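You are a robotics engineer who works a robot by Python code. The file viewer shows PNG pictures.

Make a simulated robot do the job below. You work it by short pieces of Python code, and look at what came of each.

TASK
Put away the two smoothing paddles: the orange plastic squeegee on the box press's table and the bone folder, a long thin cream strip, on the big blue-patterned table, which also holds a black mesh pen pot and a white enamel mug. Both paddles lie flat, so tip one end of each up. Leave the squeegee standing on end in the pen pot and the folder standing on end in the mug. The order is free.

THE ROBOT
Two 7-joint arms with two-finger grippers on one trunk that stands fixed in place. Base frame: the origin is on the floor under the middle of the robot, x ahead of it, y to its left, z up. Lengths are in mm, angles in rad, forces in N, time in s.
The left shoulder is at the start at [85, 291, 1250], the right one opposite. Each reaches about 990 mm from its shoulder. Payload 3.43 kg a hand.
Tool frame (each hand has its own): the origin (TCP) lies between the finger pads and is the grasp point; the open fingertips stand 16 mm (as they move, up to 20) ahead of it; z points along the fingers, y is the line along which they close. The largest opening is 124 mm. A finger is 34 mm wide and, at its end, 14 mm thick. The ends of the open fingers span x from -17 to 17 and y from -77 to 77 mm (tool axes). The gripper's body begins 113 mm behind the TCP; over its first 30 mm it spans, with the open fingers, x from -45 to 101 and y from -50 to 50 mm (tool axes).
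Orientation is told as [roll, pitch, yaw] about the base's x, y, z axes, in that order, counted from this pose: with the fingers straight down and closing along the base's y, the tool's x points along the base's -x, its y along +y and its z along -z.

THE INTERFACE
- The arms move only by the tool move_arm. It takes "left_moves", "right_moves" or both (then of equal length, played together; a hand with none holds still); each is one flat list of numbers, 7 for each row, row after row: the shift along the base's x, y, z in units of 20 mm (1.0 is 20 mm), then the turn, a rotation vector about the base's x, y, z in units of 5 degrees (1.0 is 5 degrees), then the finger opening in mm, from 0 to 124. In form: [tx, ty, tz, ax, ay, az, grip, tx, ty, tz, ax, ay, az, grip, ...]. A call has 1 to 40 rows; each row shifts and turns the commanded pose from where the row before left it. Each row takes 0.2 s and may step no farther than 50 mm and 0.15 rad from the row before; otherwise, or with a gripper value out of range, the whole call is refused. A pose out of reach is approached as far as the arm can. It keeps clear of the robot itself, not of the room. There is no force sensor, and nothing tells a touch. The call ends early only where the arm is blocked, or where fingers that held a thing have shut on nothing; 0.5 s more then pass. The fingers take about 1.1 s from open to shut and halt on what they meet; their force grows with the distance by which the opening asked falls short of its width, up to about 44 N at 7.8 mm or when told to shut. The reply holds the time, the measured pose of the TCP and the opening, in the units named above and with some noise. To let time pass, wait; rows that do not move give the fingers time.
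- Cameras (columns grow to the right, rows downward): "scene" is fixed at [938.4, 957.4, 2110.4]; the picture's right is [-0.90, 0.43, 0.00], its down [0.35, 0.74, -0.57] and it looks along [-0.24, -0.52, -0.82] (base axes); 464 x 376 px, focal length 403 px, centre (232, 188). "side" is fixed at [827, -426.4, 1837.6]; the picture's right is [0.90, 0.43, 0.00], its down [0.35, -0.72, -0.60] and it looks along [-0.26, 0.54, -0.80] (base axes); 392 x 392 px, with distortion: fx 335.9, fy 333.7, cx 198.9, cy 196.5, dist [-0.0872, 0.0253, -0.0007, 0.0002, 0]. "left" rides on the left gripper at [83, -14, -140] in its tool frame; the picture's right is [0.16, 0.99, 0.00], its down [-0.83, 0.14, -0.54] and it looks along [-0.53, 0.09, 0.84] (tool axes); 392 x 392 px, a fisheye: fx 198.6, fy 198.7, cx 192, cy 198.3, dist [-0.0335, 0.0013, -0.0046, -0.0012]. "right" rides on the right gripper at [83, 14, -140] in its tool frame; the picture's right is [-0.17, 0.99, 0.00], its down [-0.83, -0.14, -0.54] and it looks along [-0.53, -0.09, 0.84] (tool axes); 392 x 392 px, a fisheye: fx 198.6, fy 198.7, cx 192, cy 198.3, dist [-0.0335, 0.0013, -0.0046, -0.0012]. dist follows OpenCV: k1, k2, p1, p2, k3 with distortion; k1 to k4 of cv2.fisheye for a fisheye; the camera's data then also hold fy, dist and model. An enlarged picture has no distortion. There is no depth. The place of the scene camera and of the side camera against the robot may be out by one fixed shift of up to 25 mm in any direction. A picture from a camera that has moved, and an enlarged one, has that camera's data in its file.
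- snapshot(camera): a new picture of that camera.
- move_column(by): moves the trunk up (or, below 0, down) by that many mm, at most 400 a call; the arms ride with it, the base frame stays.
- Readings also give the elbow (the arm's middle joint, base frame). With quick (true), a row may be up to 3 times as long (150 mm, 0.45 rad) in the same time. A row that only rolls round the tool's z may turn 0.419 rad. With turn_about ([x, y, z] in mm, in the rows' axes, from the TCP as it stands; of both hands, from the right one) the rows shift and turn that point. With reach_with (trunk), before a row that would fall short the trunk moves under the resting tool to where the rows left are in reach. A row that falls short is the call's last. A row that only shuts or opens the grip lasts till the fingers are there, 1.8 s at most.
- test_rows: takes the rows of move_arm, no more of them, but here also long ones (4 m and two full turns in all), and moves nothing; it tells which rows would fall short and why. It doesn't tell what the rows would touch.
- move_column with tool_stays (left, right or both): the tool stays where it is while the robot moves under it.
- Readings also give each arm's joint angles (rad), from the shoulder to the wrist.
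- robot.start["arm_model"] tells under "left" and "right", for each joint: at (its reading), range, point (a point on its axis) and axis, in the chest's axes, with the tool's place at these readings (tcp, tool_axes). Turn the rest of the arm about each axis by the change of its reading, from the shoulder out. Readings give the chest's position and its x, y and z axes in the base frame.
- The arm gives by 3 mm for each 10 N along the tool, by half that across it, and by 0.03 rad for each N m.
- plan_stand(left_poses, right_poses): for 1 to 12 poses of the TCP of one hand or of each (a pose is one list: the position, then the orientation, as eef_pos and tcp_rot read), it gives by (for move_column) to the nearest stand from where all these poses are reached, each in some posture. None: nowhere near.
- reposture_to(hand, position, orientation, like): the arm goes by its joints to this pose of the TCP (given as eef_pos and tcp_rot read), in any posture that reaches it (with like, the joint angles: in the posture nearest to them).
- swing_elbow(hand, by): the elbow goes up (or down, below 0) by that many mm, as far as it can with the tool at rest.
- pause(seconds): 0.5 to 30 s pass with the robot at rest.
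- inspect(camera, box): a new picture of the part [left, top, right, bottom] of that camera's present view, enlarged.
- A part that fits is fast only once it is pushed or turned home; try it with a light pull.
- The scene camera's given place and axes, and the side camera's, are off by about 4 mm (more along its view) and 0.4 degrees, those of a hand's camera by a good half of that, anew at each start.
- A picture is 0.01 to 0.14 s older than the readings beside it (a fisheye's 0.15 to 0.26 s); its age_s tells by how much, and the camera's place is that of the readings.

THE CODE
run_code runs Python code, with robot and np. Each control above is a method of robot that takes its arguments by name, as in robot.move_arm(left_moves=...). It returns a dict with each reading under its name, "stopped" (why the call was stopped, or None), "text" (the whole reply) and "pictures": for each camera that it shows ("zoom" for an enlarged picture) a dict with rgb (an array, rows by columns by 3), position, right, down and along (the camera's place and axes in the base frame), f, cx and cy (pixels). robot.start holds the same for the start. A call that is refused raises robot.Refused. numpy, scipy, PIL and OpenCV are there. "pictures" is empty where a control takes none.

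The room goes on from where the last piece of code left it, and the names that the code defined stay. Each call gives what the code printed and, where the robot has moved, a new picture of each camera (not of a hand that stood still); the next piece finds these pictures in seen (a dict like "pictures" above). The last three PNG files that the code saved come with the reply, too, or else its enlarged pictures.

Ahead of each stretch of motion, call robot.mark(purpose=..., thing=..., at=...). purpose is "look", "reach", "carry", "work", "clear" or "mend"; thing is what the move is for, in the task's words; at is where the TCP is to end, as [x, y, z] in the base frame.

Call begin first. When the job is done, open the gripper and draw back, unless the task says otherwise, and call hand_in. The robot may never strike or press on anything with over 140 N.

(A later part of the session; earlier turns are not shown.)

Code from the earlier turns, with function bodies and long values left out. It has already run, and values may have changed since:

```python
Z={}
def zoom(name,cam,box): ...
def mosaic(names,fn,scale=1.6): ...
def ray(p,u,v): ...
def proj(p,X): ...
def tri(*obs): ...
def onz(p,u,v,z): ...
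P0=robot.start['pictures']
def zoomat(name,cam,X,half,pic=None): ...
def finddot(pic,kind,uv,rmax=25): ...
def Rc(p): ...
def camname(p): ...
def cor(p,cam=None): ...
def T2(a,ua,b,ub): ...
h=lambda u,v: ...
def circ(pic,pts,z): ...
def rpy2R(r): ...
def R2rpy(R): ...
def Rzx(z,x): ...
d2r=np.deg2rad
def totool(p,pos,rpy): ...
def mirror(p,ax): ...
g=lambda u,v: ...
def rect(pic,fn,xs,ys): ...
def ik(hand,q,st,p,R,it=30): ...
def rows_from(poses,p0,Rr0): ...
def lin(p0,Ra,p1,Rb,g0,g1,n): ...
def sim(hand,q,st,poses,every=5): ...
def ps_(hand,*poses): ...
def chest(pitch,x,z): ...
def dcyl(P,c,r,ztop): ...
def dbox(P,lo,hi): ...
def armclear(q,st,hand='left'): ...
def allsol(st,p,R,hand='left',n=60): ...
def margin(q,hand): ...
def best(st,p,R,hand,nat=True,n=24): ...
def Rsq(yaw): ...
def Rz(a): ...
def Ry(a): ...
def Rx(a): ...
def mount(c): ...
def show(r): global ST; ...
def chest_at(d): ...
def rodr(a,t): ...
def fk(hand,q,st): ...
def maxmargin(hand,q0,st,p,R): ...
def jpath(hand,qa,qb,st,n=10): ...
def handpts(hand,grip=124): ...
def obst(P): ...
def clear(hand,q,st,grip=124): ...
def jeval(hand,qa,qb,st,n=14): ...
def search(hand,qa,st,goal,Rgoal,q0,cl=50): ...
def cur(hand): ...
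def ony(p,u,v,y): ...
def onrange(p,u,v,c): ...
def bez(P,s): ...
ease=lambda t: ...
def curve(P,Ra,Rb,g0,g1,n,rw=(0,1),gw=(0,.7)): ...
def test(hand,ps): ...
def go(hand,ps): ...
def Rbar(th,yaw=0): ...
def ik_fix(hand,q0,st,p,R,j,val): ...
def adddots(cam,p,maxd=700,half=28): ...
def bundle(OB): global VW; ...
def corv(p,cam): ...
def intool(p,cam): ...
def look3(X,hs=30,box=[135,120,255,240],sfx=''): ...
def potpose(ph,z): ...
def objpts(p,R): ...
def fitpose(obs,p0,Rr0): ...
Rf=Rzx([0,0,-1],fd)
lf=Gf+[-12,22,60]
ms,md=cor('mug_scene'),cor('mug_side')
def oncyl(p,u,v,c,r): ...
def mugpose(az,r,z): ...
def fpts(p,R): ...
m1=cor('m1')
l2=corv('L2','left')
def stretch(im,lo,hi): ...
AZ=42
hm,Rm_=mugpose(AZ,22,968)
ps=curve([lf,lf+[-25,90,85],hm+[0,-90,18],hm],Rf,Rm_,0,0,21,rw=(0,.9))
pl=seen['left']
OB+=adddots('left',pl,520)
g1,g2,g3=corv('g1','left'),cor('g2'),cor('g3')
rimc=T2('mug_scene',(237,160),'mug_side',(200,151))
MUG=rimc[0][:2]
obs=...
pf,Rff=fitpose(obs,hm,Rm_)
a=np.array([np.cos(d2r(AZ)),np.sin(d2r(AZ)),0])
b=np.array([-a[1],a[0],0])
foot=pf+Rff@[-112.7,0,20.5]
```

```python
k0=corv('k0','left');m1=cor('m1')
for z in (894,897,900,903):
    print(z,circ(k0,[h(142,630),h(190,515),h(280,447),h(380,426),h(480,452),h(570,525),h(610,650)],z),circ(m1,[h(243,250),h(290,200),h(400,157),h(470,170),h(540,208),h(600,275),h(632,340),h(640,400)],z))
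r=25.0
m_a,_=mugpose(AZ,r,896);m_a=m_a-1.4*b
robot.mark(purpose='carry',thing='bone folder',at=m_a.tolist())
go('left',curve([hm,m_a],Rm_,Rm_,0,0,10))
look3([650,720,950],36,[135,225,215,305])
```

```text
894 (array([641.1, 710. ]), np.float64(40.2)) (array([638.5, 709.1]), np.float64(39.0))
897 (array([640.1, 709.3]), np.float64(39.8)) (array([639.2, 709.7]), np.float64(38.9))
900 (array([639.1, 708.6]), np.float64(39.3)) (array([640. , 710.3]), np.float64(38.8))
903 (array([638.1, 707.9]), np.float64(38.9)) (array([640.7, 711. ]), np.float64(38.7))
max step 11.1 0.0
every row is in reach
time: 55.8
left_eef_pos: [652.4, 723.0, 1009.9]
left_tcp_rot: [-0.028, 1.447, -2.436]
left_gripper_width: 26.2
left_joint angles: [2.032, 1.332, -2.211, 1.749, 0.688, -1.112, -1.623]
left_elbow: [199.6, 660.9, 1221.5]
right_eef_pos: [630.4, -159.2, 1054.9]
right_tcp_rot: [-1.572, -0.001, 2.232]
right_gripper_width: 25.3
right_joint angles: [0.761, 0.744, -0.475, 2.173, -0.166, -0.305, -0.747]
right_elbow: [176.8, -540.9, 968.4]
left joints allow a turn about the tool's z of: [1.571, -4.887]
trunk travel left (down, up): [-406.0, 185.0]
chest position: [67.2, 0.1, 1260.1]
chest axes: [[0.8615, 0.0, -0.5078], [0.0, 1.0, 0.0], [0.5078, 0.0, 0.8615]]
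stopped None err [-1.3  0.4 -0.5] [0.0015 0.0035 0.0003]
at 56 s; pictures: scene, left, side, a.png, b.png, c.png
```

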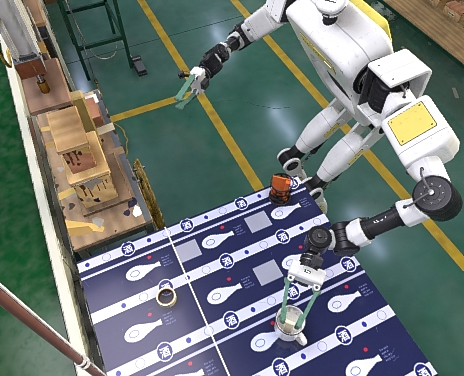

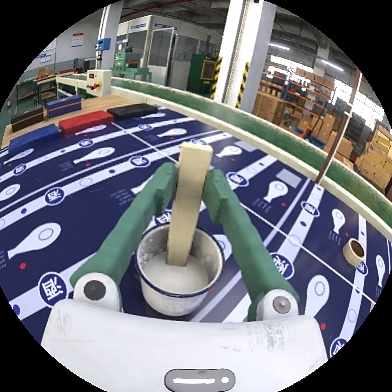

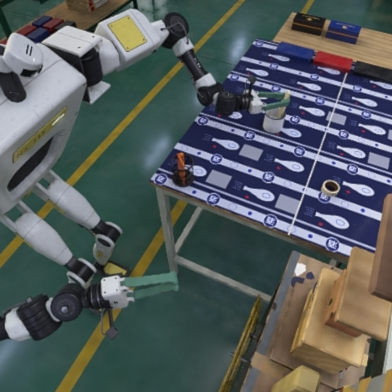

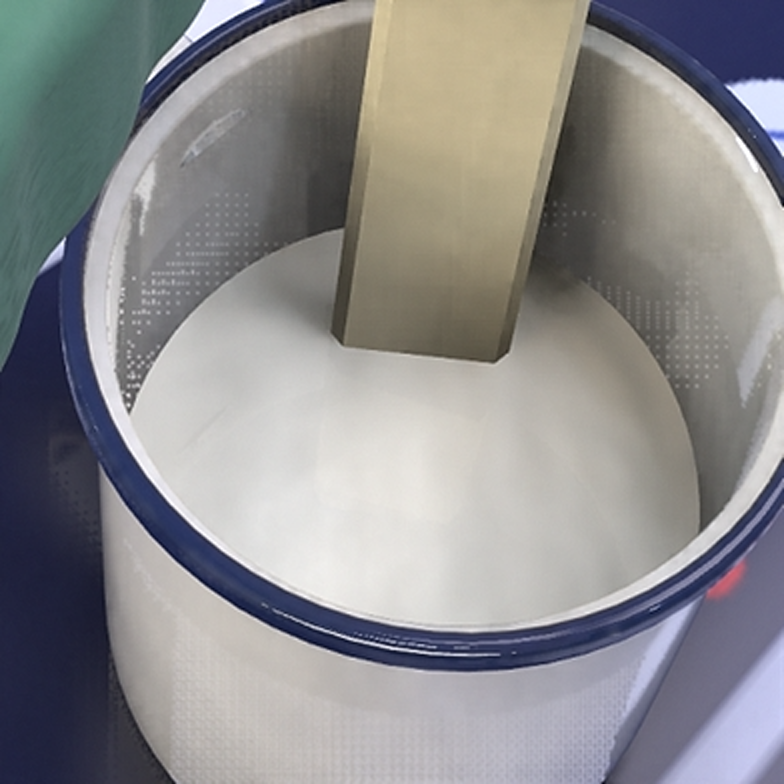

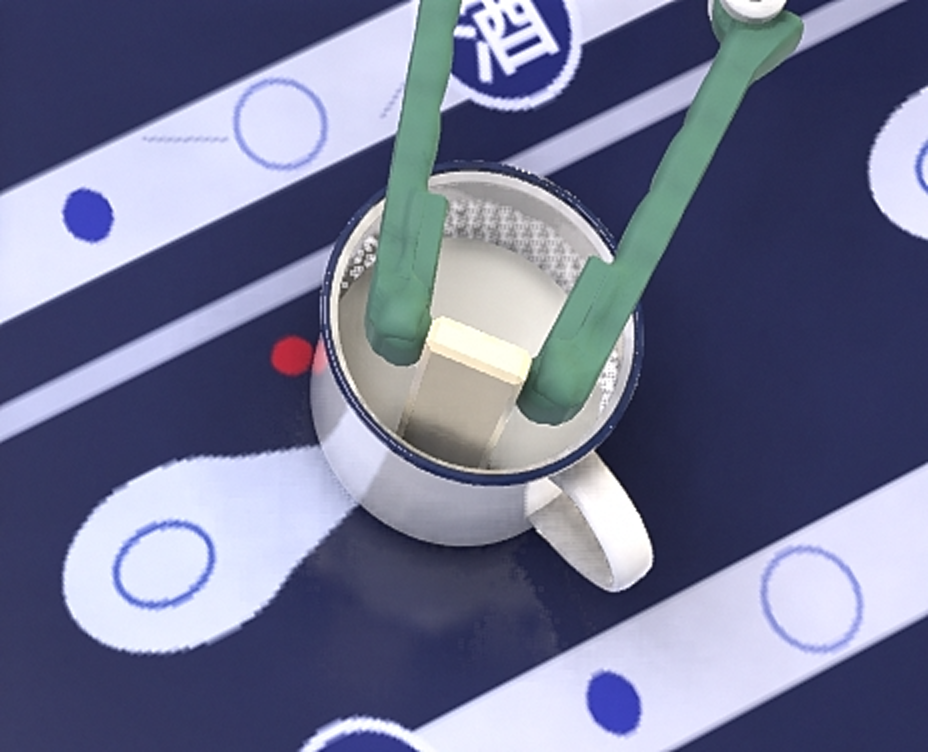

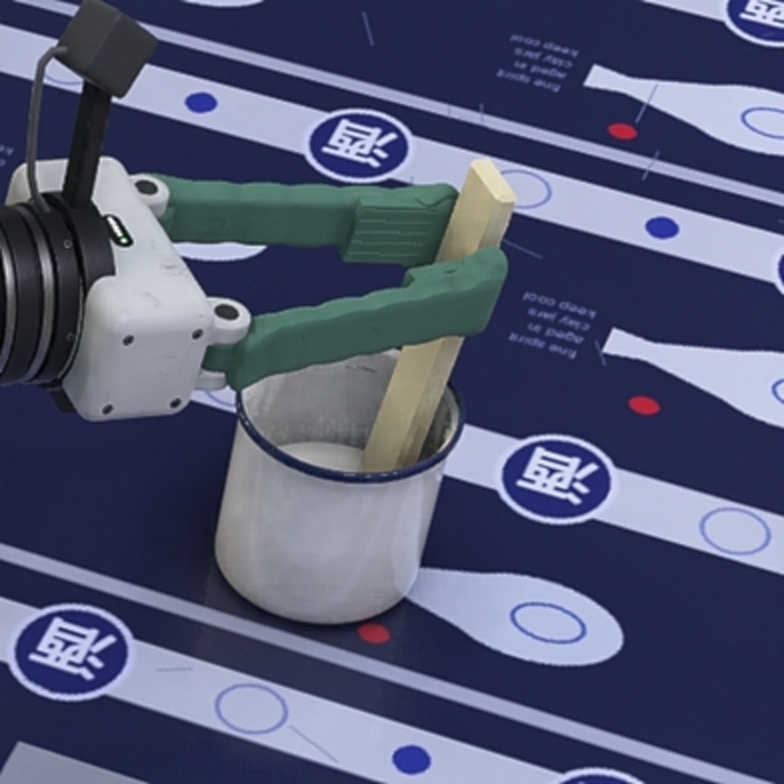

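```python
k1=cor('g1','left');k0c=cor('k0','left');Z['k1']=Z['g1']
for z in (891,894,897,900):
    print(z,circ(k0c,[h(142,630),h(190,515),h(280,447),h(380,426),h(480,452),h(570,525),h(610,650)],z),circ(k1,[h(131,414),h(180,325),h(250,264),h(343,229),h(600,295),h(670,385),h(700,510)],z))
m_b=m_a-[0,0,5]
robot.mark(purpose='carry',thing='bone folder',at=m_b.tolist())
go('left',curve([m_a,m_b],Rm_,Rm_,0,0,2))
look3([650,720,950],36,[135,225,215,305]);mosaic(['k1','g1'],'a.png',2)
```

```text
891 (array([642.8, 711.3]), np.float64(40.6)) (array([641.3, 709.8]), np.float64(40.9))
894 (array([641.8, 710.6]), np.float64(40.2)) (array([640.1, 708.9]), np.float64(40.3))
897 (array([640.9, 709.9]), np.float64(39.8)) (array([638.8, 708. ]), np.float64(39.7))
900 (array([639.9, 709.2]), np.float64(39.3)) (array([637.6, 707.1]), np.float64(39.2))
max step 2.5 0.0
every row is in reach
time: 56.6
left_eef_pos: [655.2, 723.6, 1004.3]
left_tcp_rot: [-0.025, 1.446, -2.434]
left_gripper_width: 26.2
left_joint angles: [1.958, 1.326, -2.143, 1.737, 0.709, -1.105, -1.644]
left_elbow: [199.3, 657.3, 1212.6]
right_eef_pos: [630.5, -159.3, 1054.8]
right_tcp_rot: [-1.572, -0.001, 2.232]
right_gripper_width: 25.3
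right_joint angles: [0.759, 0.744, -0.475, 2.171, -0.166, -0.305, -0.747]
right_elbow: [179.3, -543.0, 971.7]
left joints allow a turn about the tool's z of: [1.571, -4.887]
trunk travel left (down, up): [-406.0, 185.0]
chest position: [67.3, 0.2, 1260.3]
chest axes: [[0.8615, 0.0, -0.5077], [0.0, 1.0, -0.0001], [0.5077, 0.0001, 0.8615]]
stopped None err [ 1.5  1.  -1.1] [ 0.0006  0.004  -0.0006]
at 57 s; pictures: scene, left, side, b.png, c.png, a.png
```

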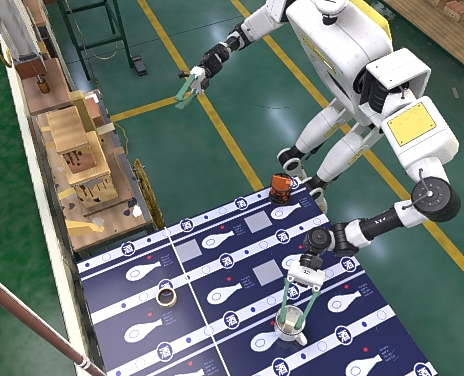

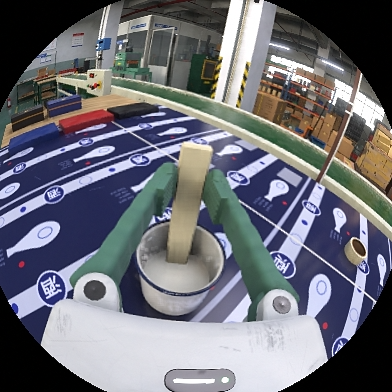

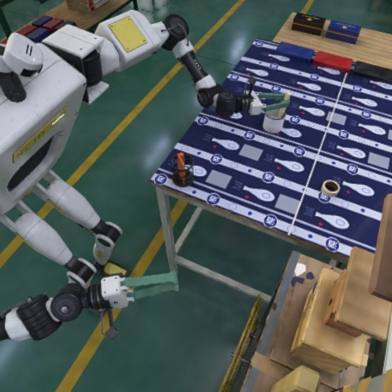

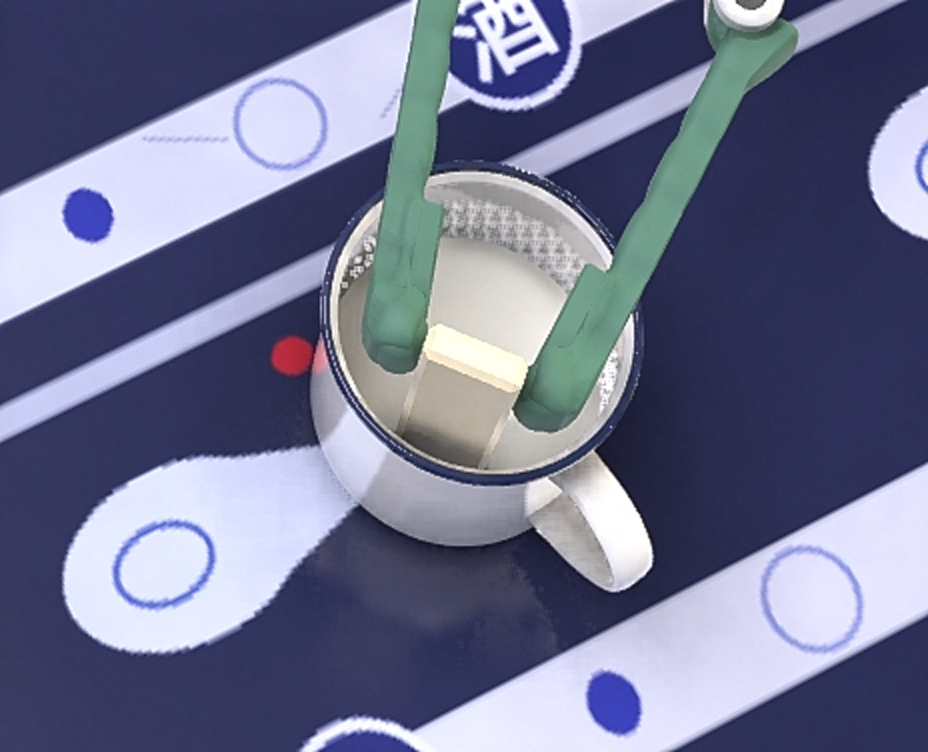

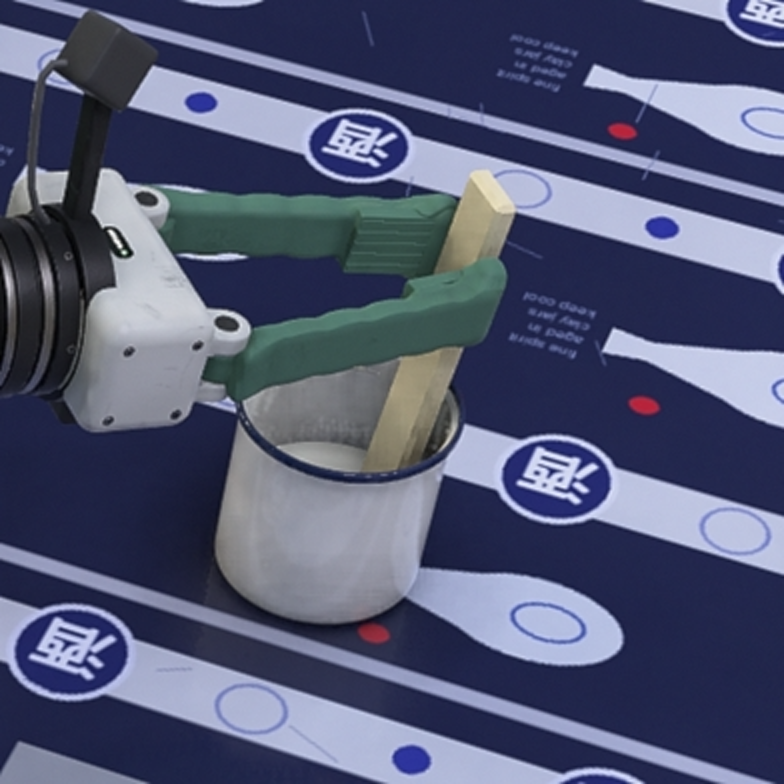

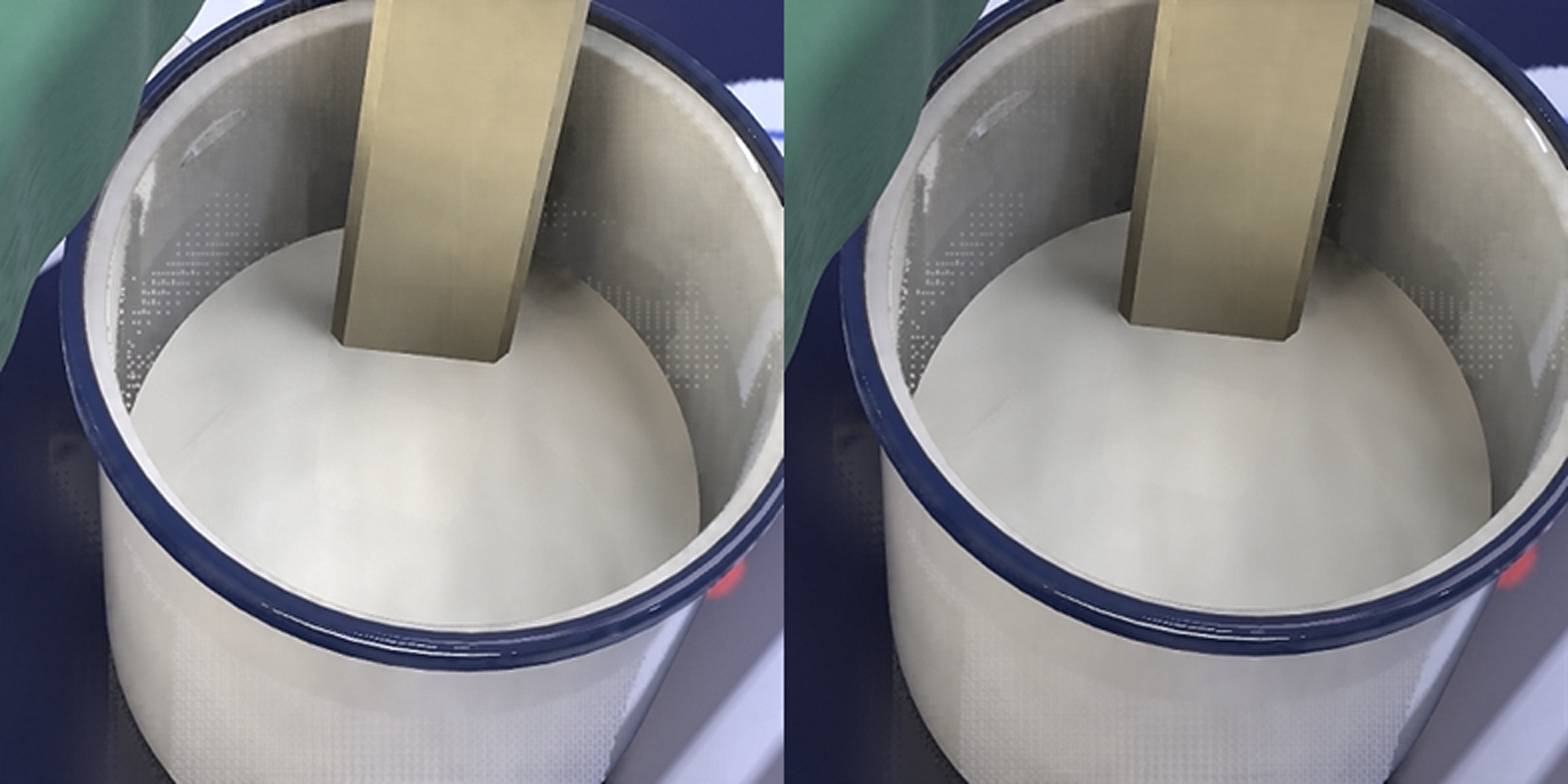

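```python
m_c=m_b-[0,0,15.5]-1.0*a
robot.mark(purpose='carry',thing='bone folder',at=m_c.tolist())
zoom('k2','left',[130,130,260,290])
go('left',curve([m_b,m_c],Rm_,Rm_,0,0,5))
look3([650,720,950],36,[130,130,260,290]);mosaic(['k2','g1'],'a.png',2)
```

```text
max step 4.8 0.0
every row is in reach
time: 57.9
left_eef_pos: [653.5, 721.2, 989.4]
left_tcp_rot: [-0.029, 1.448, -2.438]
left_gripper_width: 26.2
left_joint angles: [1.929, 1.302, -2.159, 1.709, 0.752, -1.105, -1.642]
left_elbow: [207.9, 653.2, 1211.5]
right_eef_pos: [630.5, -159.2, 1054.8]
right_tcp_rot: [-1.572, -0.001, 2.232]
right_gripper_width: 25.3
right_joint angles: [0.759, 0.744, -0.475, 2.173, -0.166, -0.305, -0.747]
right_elbow: [179.3, -543.0, 971.7]
left joints allow a turn about the tool's z of: [1.571, -4.887]
trunk travel left (down, up): [-406.0, 185.0]
chest position: [67.3, 0.2, 1260.3]
chest axes: [[0.8615, 0.0, -0.5078], [0.0, 1.0, 0.0], [0.5078, 0.0, 0.8615]]
stopped None err [ 0.5 -0.7 -0.5] [ 0.0023  0.0028 -0.0007]
at 58 s; pictures: scene, left, side, b.png, c.png, a.png
```

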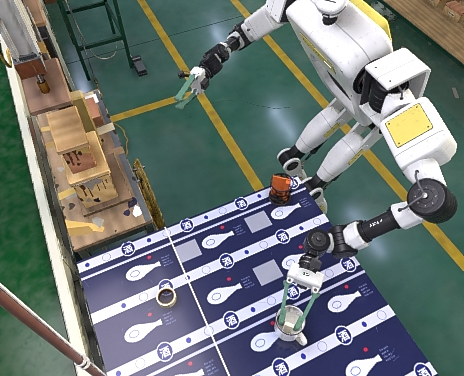

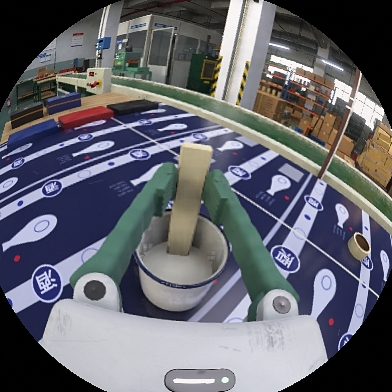

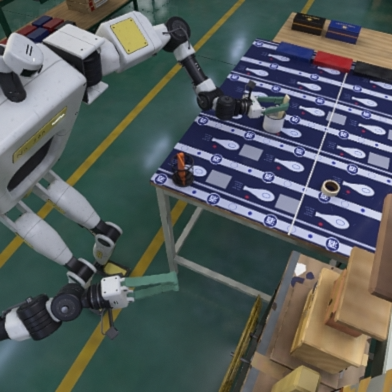

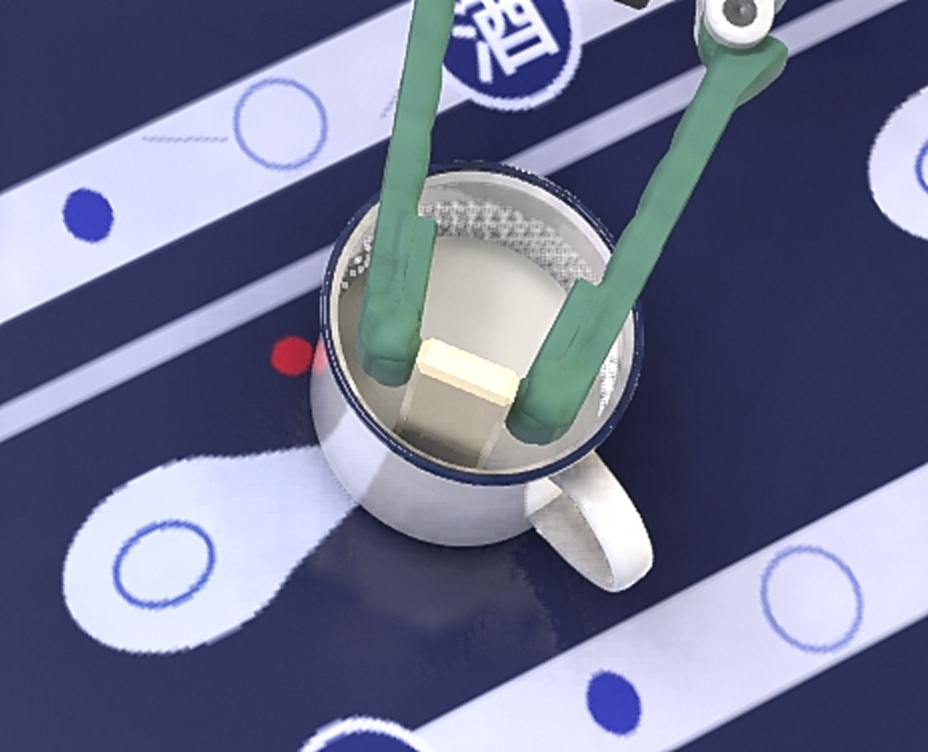

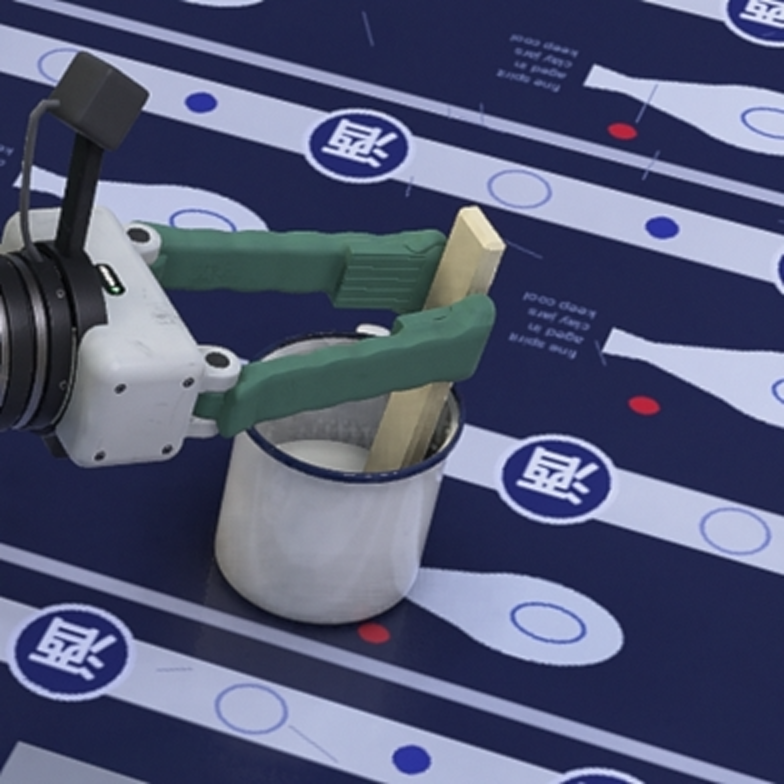

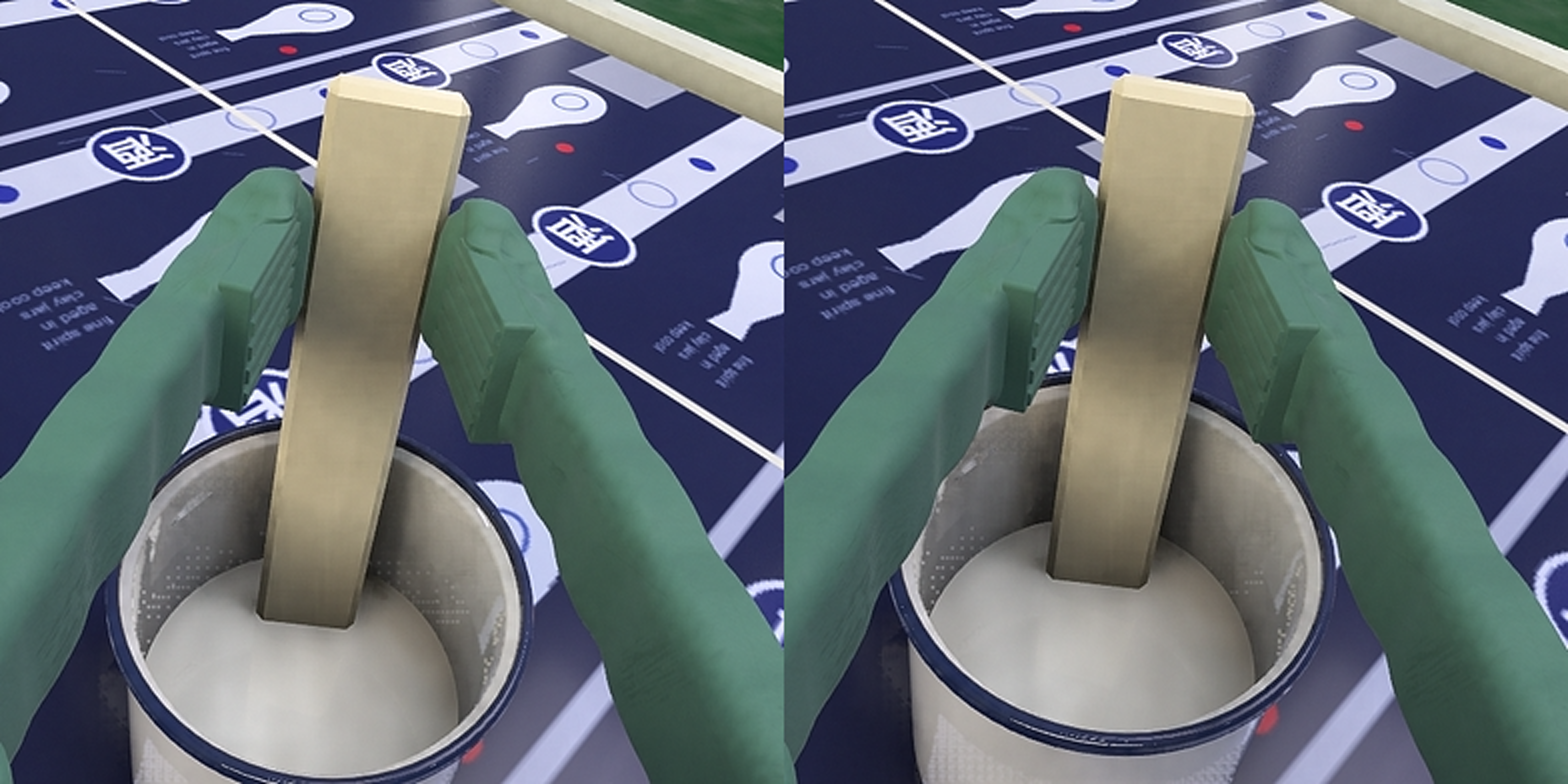

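```python
back=m_c-125*a+[0,0,70]
ps=curve([m_c,m_c-70*a+[0,0,20],back],Rm_,Rm_,50,80,9)
sim('left',ST['left_joint angles'],ST,ps,3);assert test('left',ps)
robot.mark(purpose='clear',thing='bone folder',at=back.tolist())
go('left',[(m_c,Rm_,50.)]+ps)
zoomat('e1','scene',[640,715,950],38,P0['scene']);zoomat('e2','side',[640,715,950],34,P0['side']);zoomat('e3','right',[645,715,970],20)
zoomat('e4','scene',[425,280,920],30,P0['scene']);zoomat('e5','side',[425,280,920],30,P0['side'])
mosaic(['e1','e2'],'a.png',2);mosaic(['e3'],'b.png',1.5);mosaic(['e4','e5'],'c.png',1.5)
```

```text
3 [ 628.  699. 1002.] [ 1.95  1.32 -2.23  1.82  0.98 -1.16 -1.84] elb [ 201.  657. 1212.] j5 [ 374.  566. 1016.] err 0.0
6 [ 581.  657. 1037.] [ 1.09  1.3  -1.24  2.05  1.45 -1.12 -2.58] elb [ 162.  654. 1145.] j5 [ 343.  494. 1010.] err 0.0
9 [ 560.  638. 1060.] [ 0.6   1.12 -0.56  2.19  1.45 -1.05 -2.95] elb [ 124.  631. 1071.] j5 [ 334.  456. 1027.] err 0.007
max step 24.9 0.0
every row is in reach
max step 24.9 0.0
every row is in reach
time: 64.0
left_eef_pos: [560.0, 638.2, 1060.6]
left_tcp_rot: [-0.025, 1.447, -2.439]
left_gripper_width: 79.6
left_joint angles: [0.539, 1.042, -0.426, 2.199, 1.382, -1.03, -3.009]
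left_elbow: [118.0, 615.7, 1047.7]
right_eef_pos: [630.5, -159.3, 1055.0]
right_tcp_rot: [-1.572, -0.001, 2.232]
right_gripper_width: 25.3
right_joint angles: [0.759, 0.744, -0.473, 2.173, -0.166, -0.305, -0.747]
right_elbow: [179.3, -543.0, 971.7]
left joints allow a turn about the tool's z of: [0.0, -6.283]
trunk travel left (down, up): [-406.0, 185.0]
chest position: [67.3, 0.1, 1260.3]
chest axes: [[0.8615, 0.0, -0.5077], [0.0, 1.0, 0.0], [0.5077, 0.0, 0.8615]]
stopped None err [-0.1 -0.1  0.7] [ 0.0012  0.0032 -0.0056]
at 64 s; pictures: scene, left, side, a.png, b.png, c.png
```

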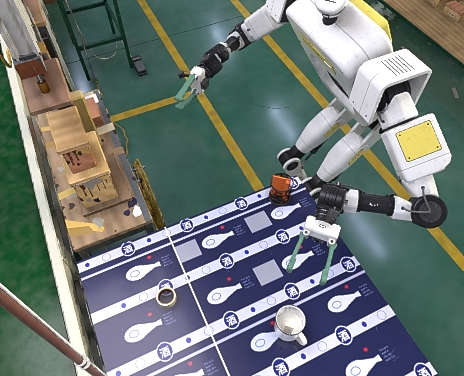

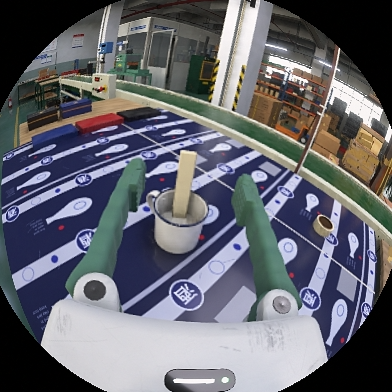

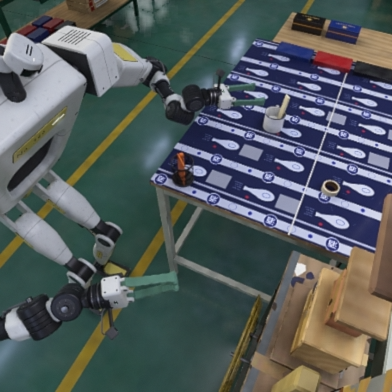

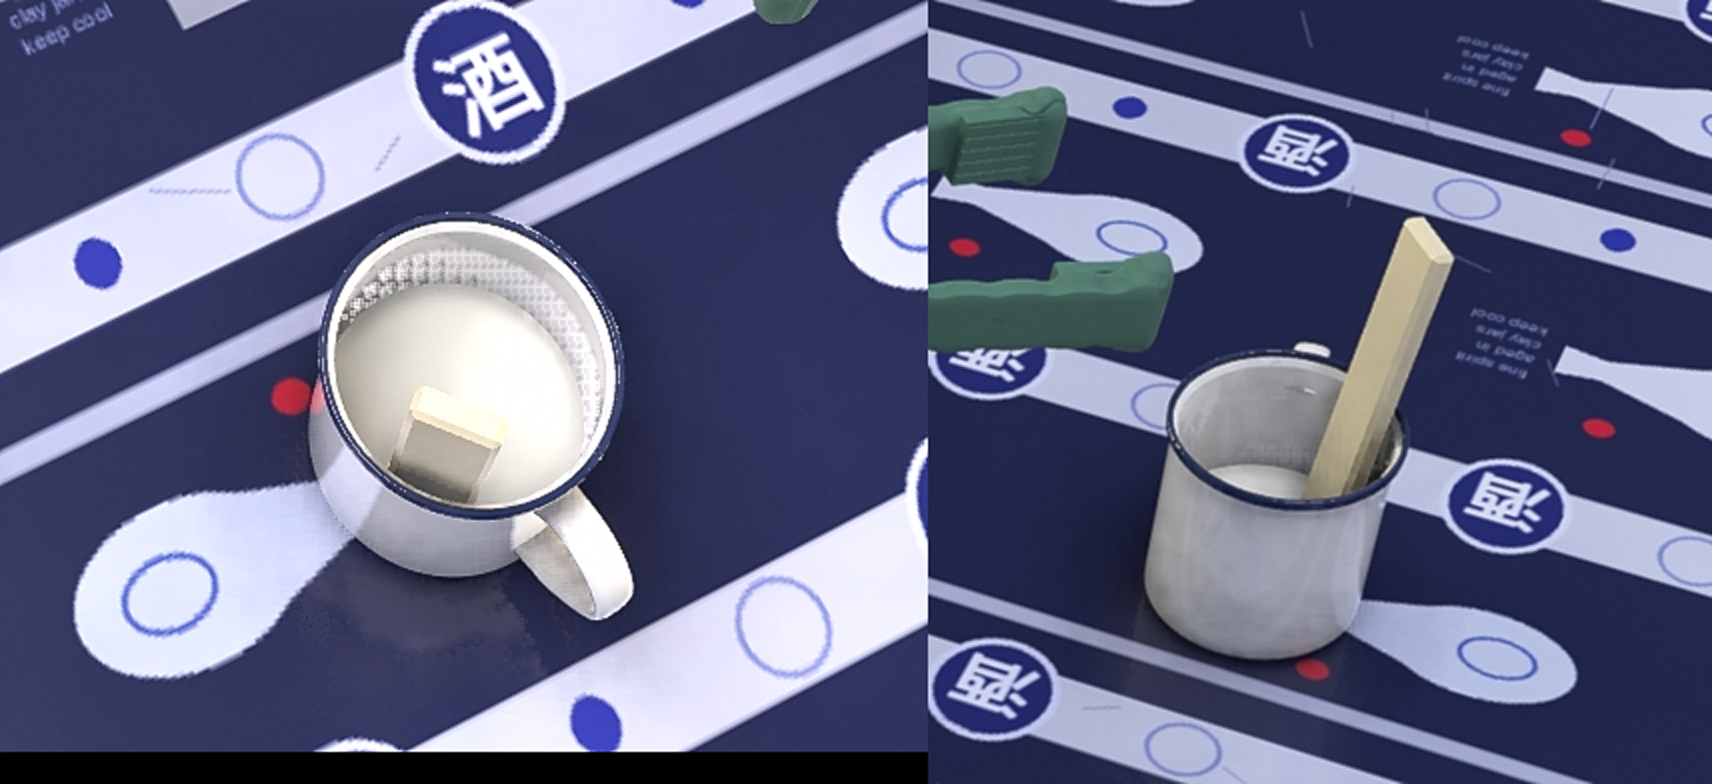

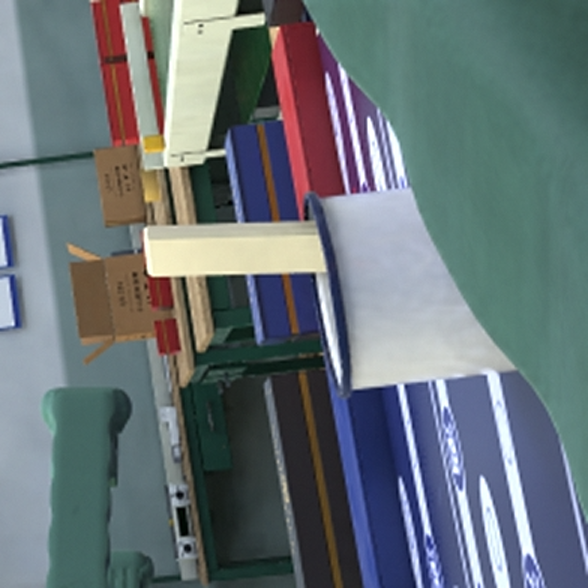

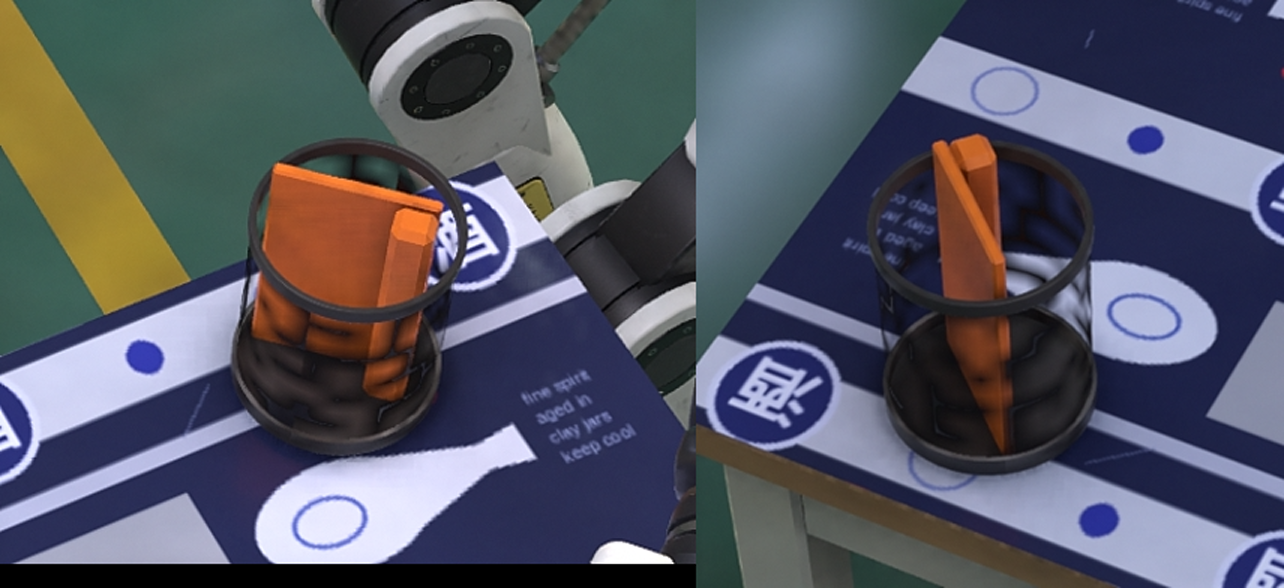

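```python
top=tri((cor('e1'),*h(459,415)),(cor('e2'),*h(1430-928,239)));ft=m_c+Rm_@[-112.7,0,16]
v=top[0]-ft;print(top,'lean deg',np.degrees(np.arctan2(np.linalg.norm(v[:2]),v[2])).round(1))
robot.pause(seconds=3)
zoomat('e2b','side',[640,715,950],34,P0['side'])
print('changed px',(np.abs(Z['e2b']['rgb'].astype(int)-Z['e2']['rgb']).mean(2)>40).sum())
mosaic(['e2','e2b'],'a.png',1.5)
sc=robot.snapshot(camera='scene')['pictures']['scene']['rgb'];mosaic([P0['scene']['rgb'],sc],'b.png',1.6)
```

```text
(array([ 669.1,  737.5, 1023.7]), [0.2, 0.2]) lean deg 7.8
changed px 7
at 67 s; pictures: scene, side, a.png, b.png
```

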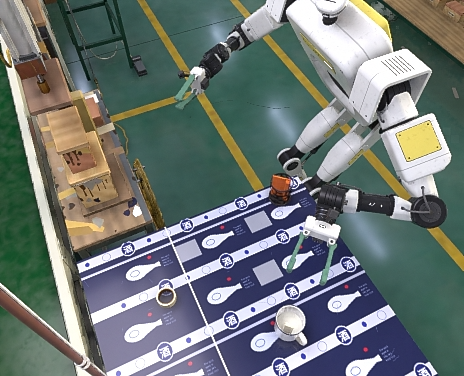

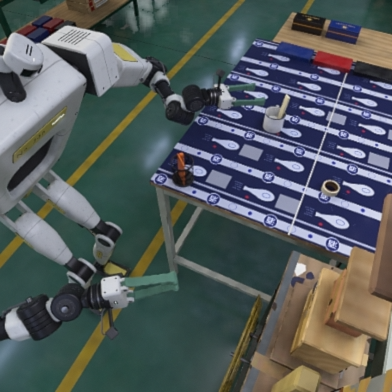

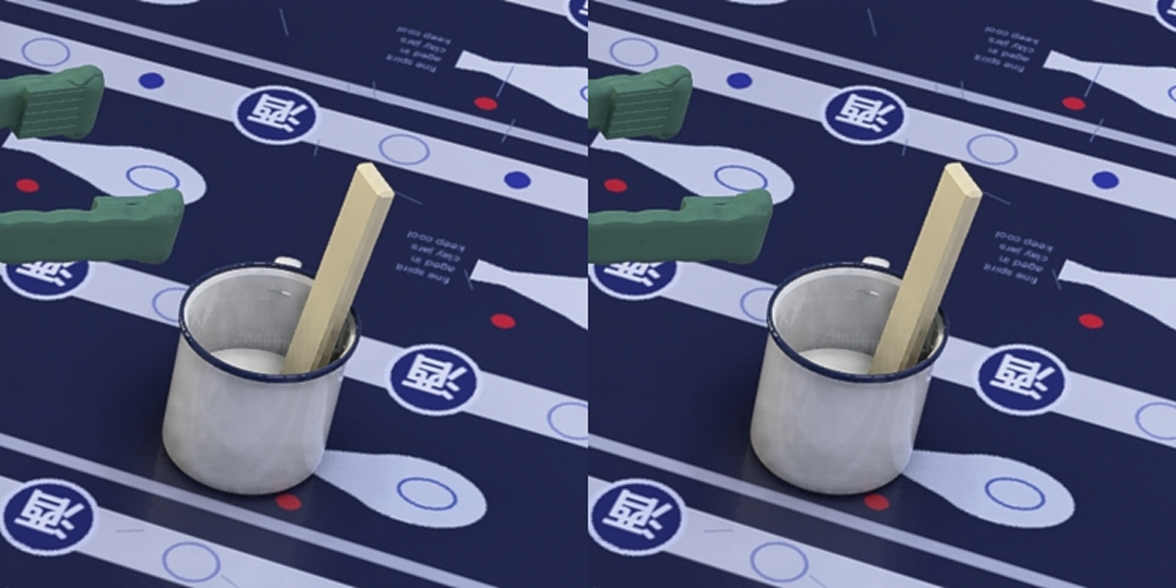

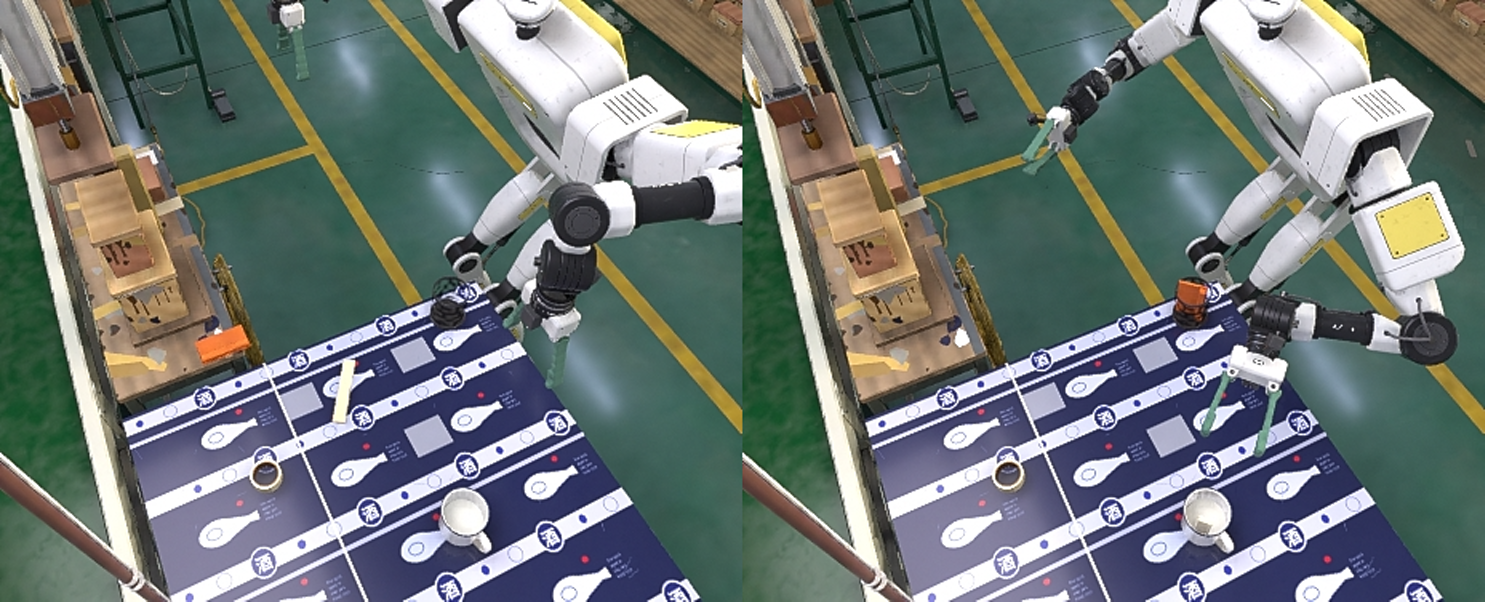

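Request:
hand_in()

```text
Handed in.
```

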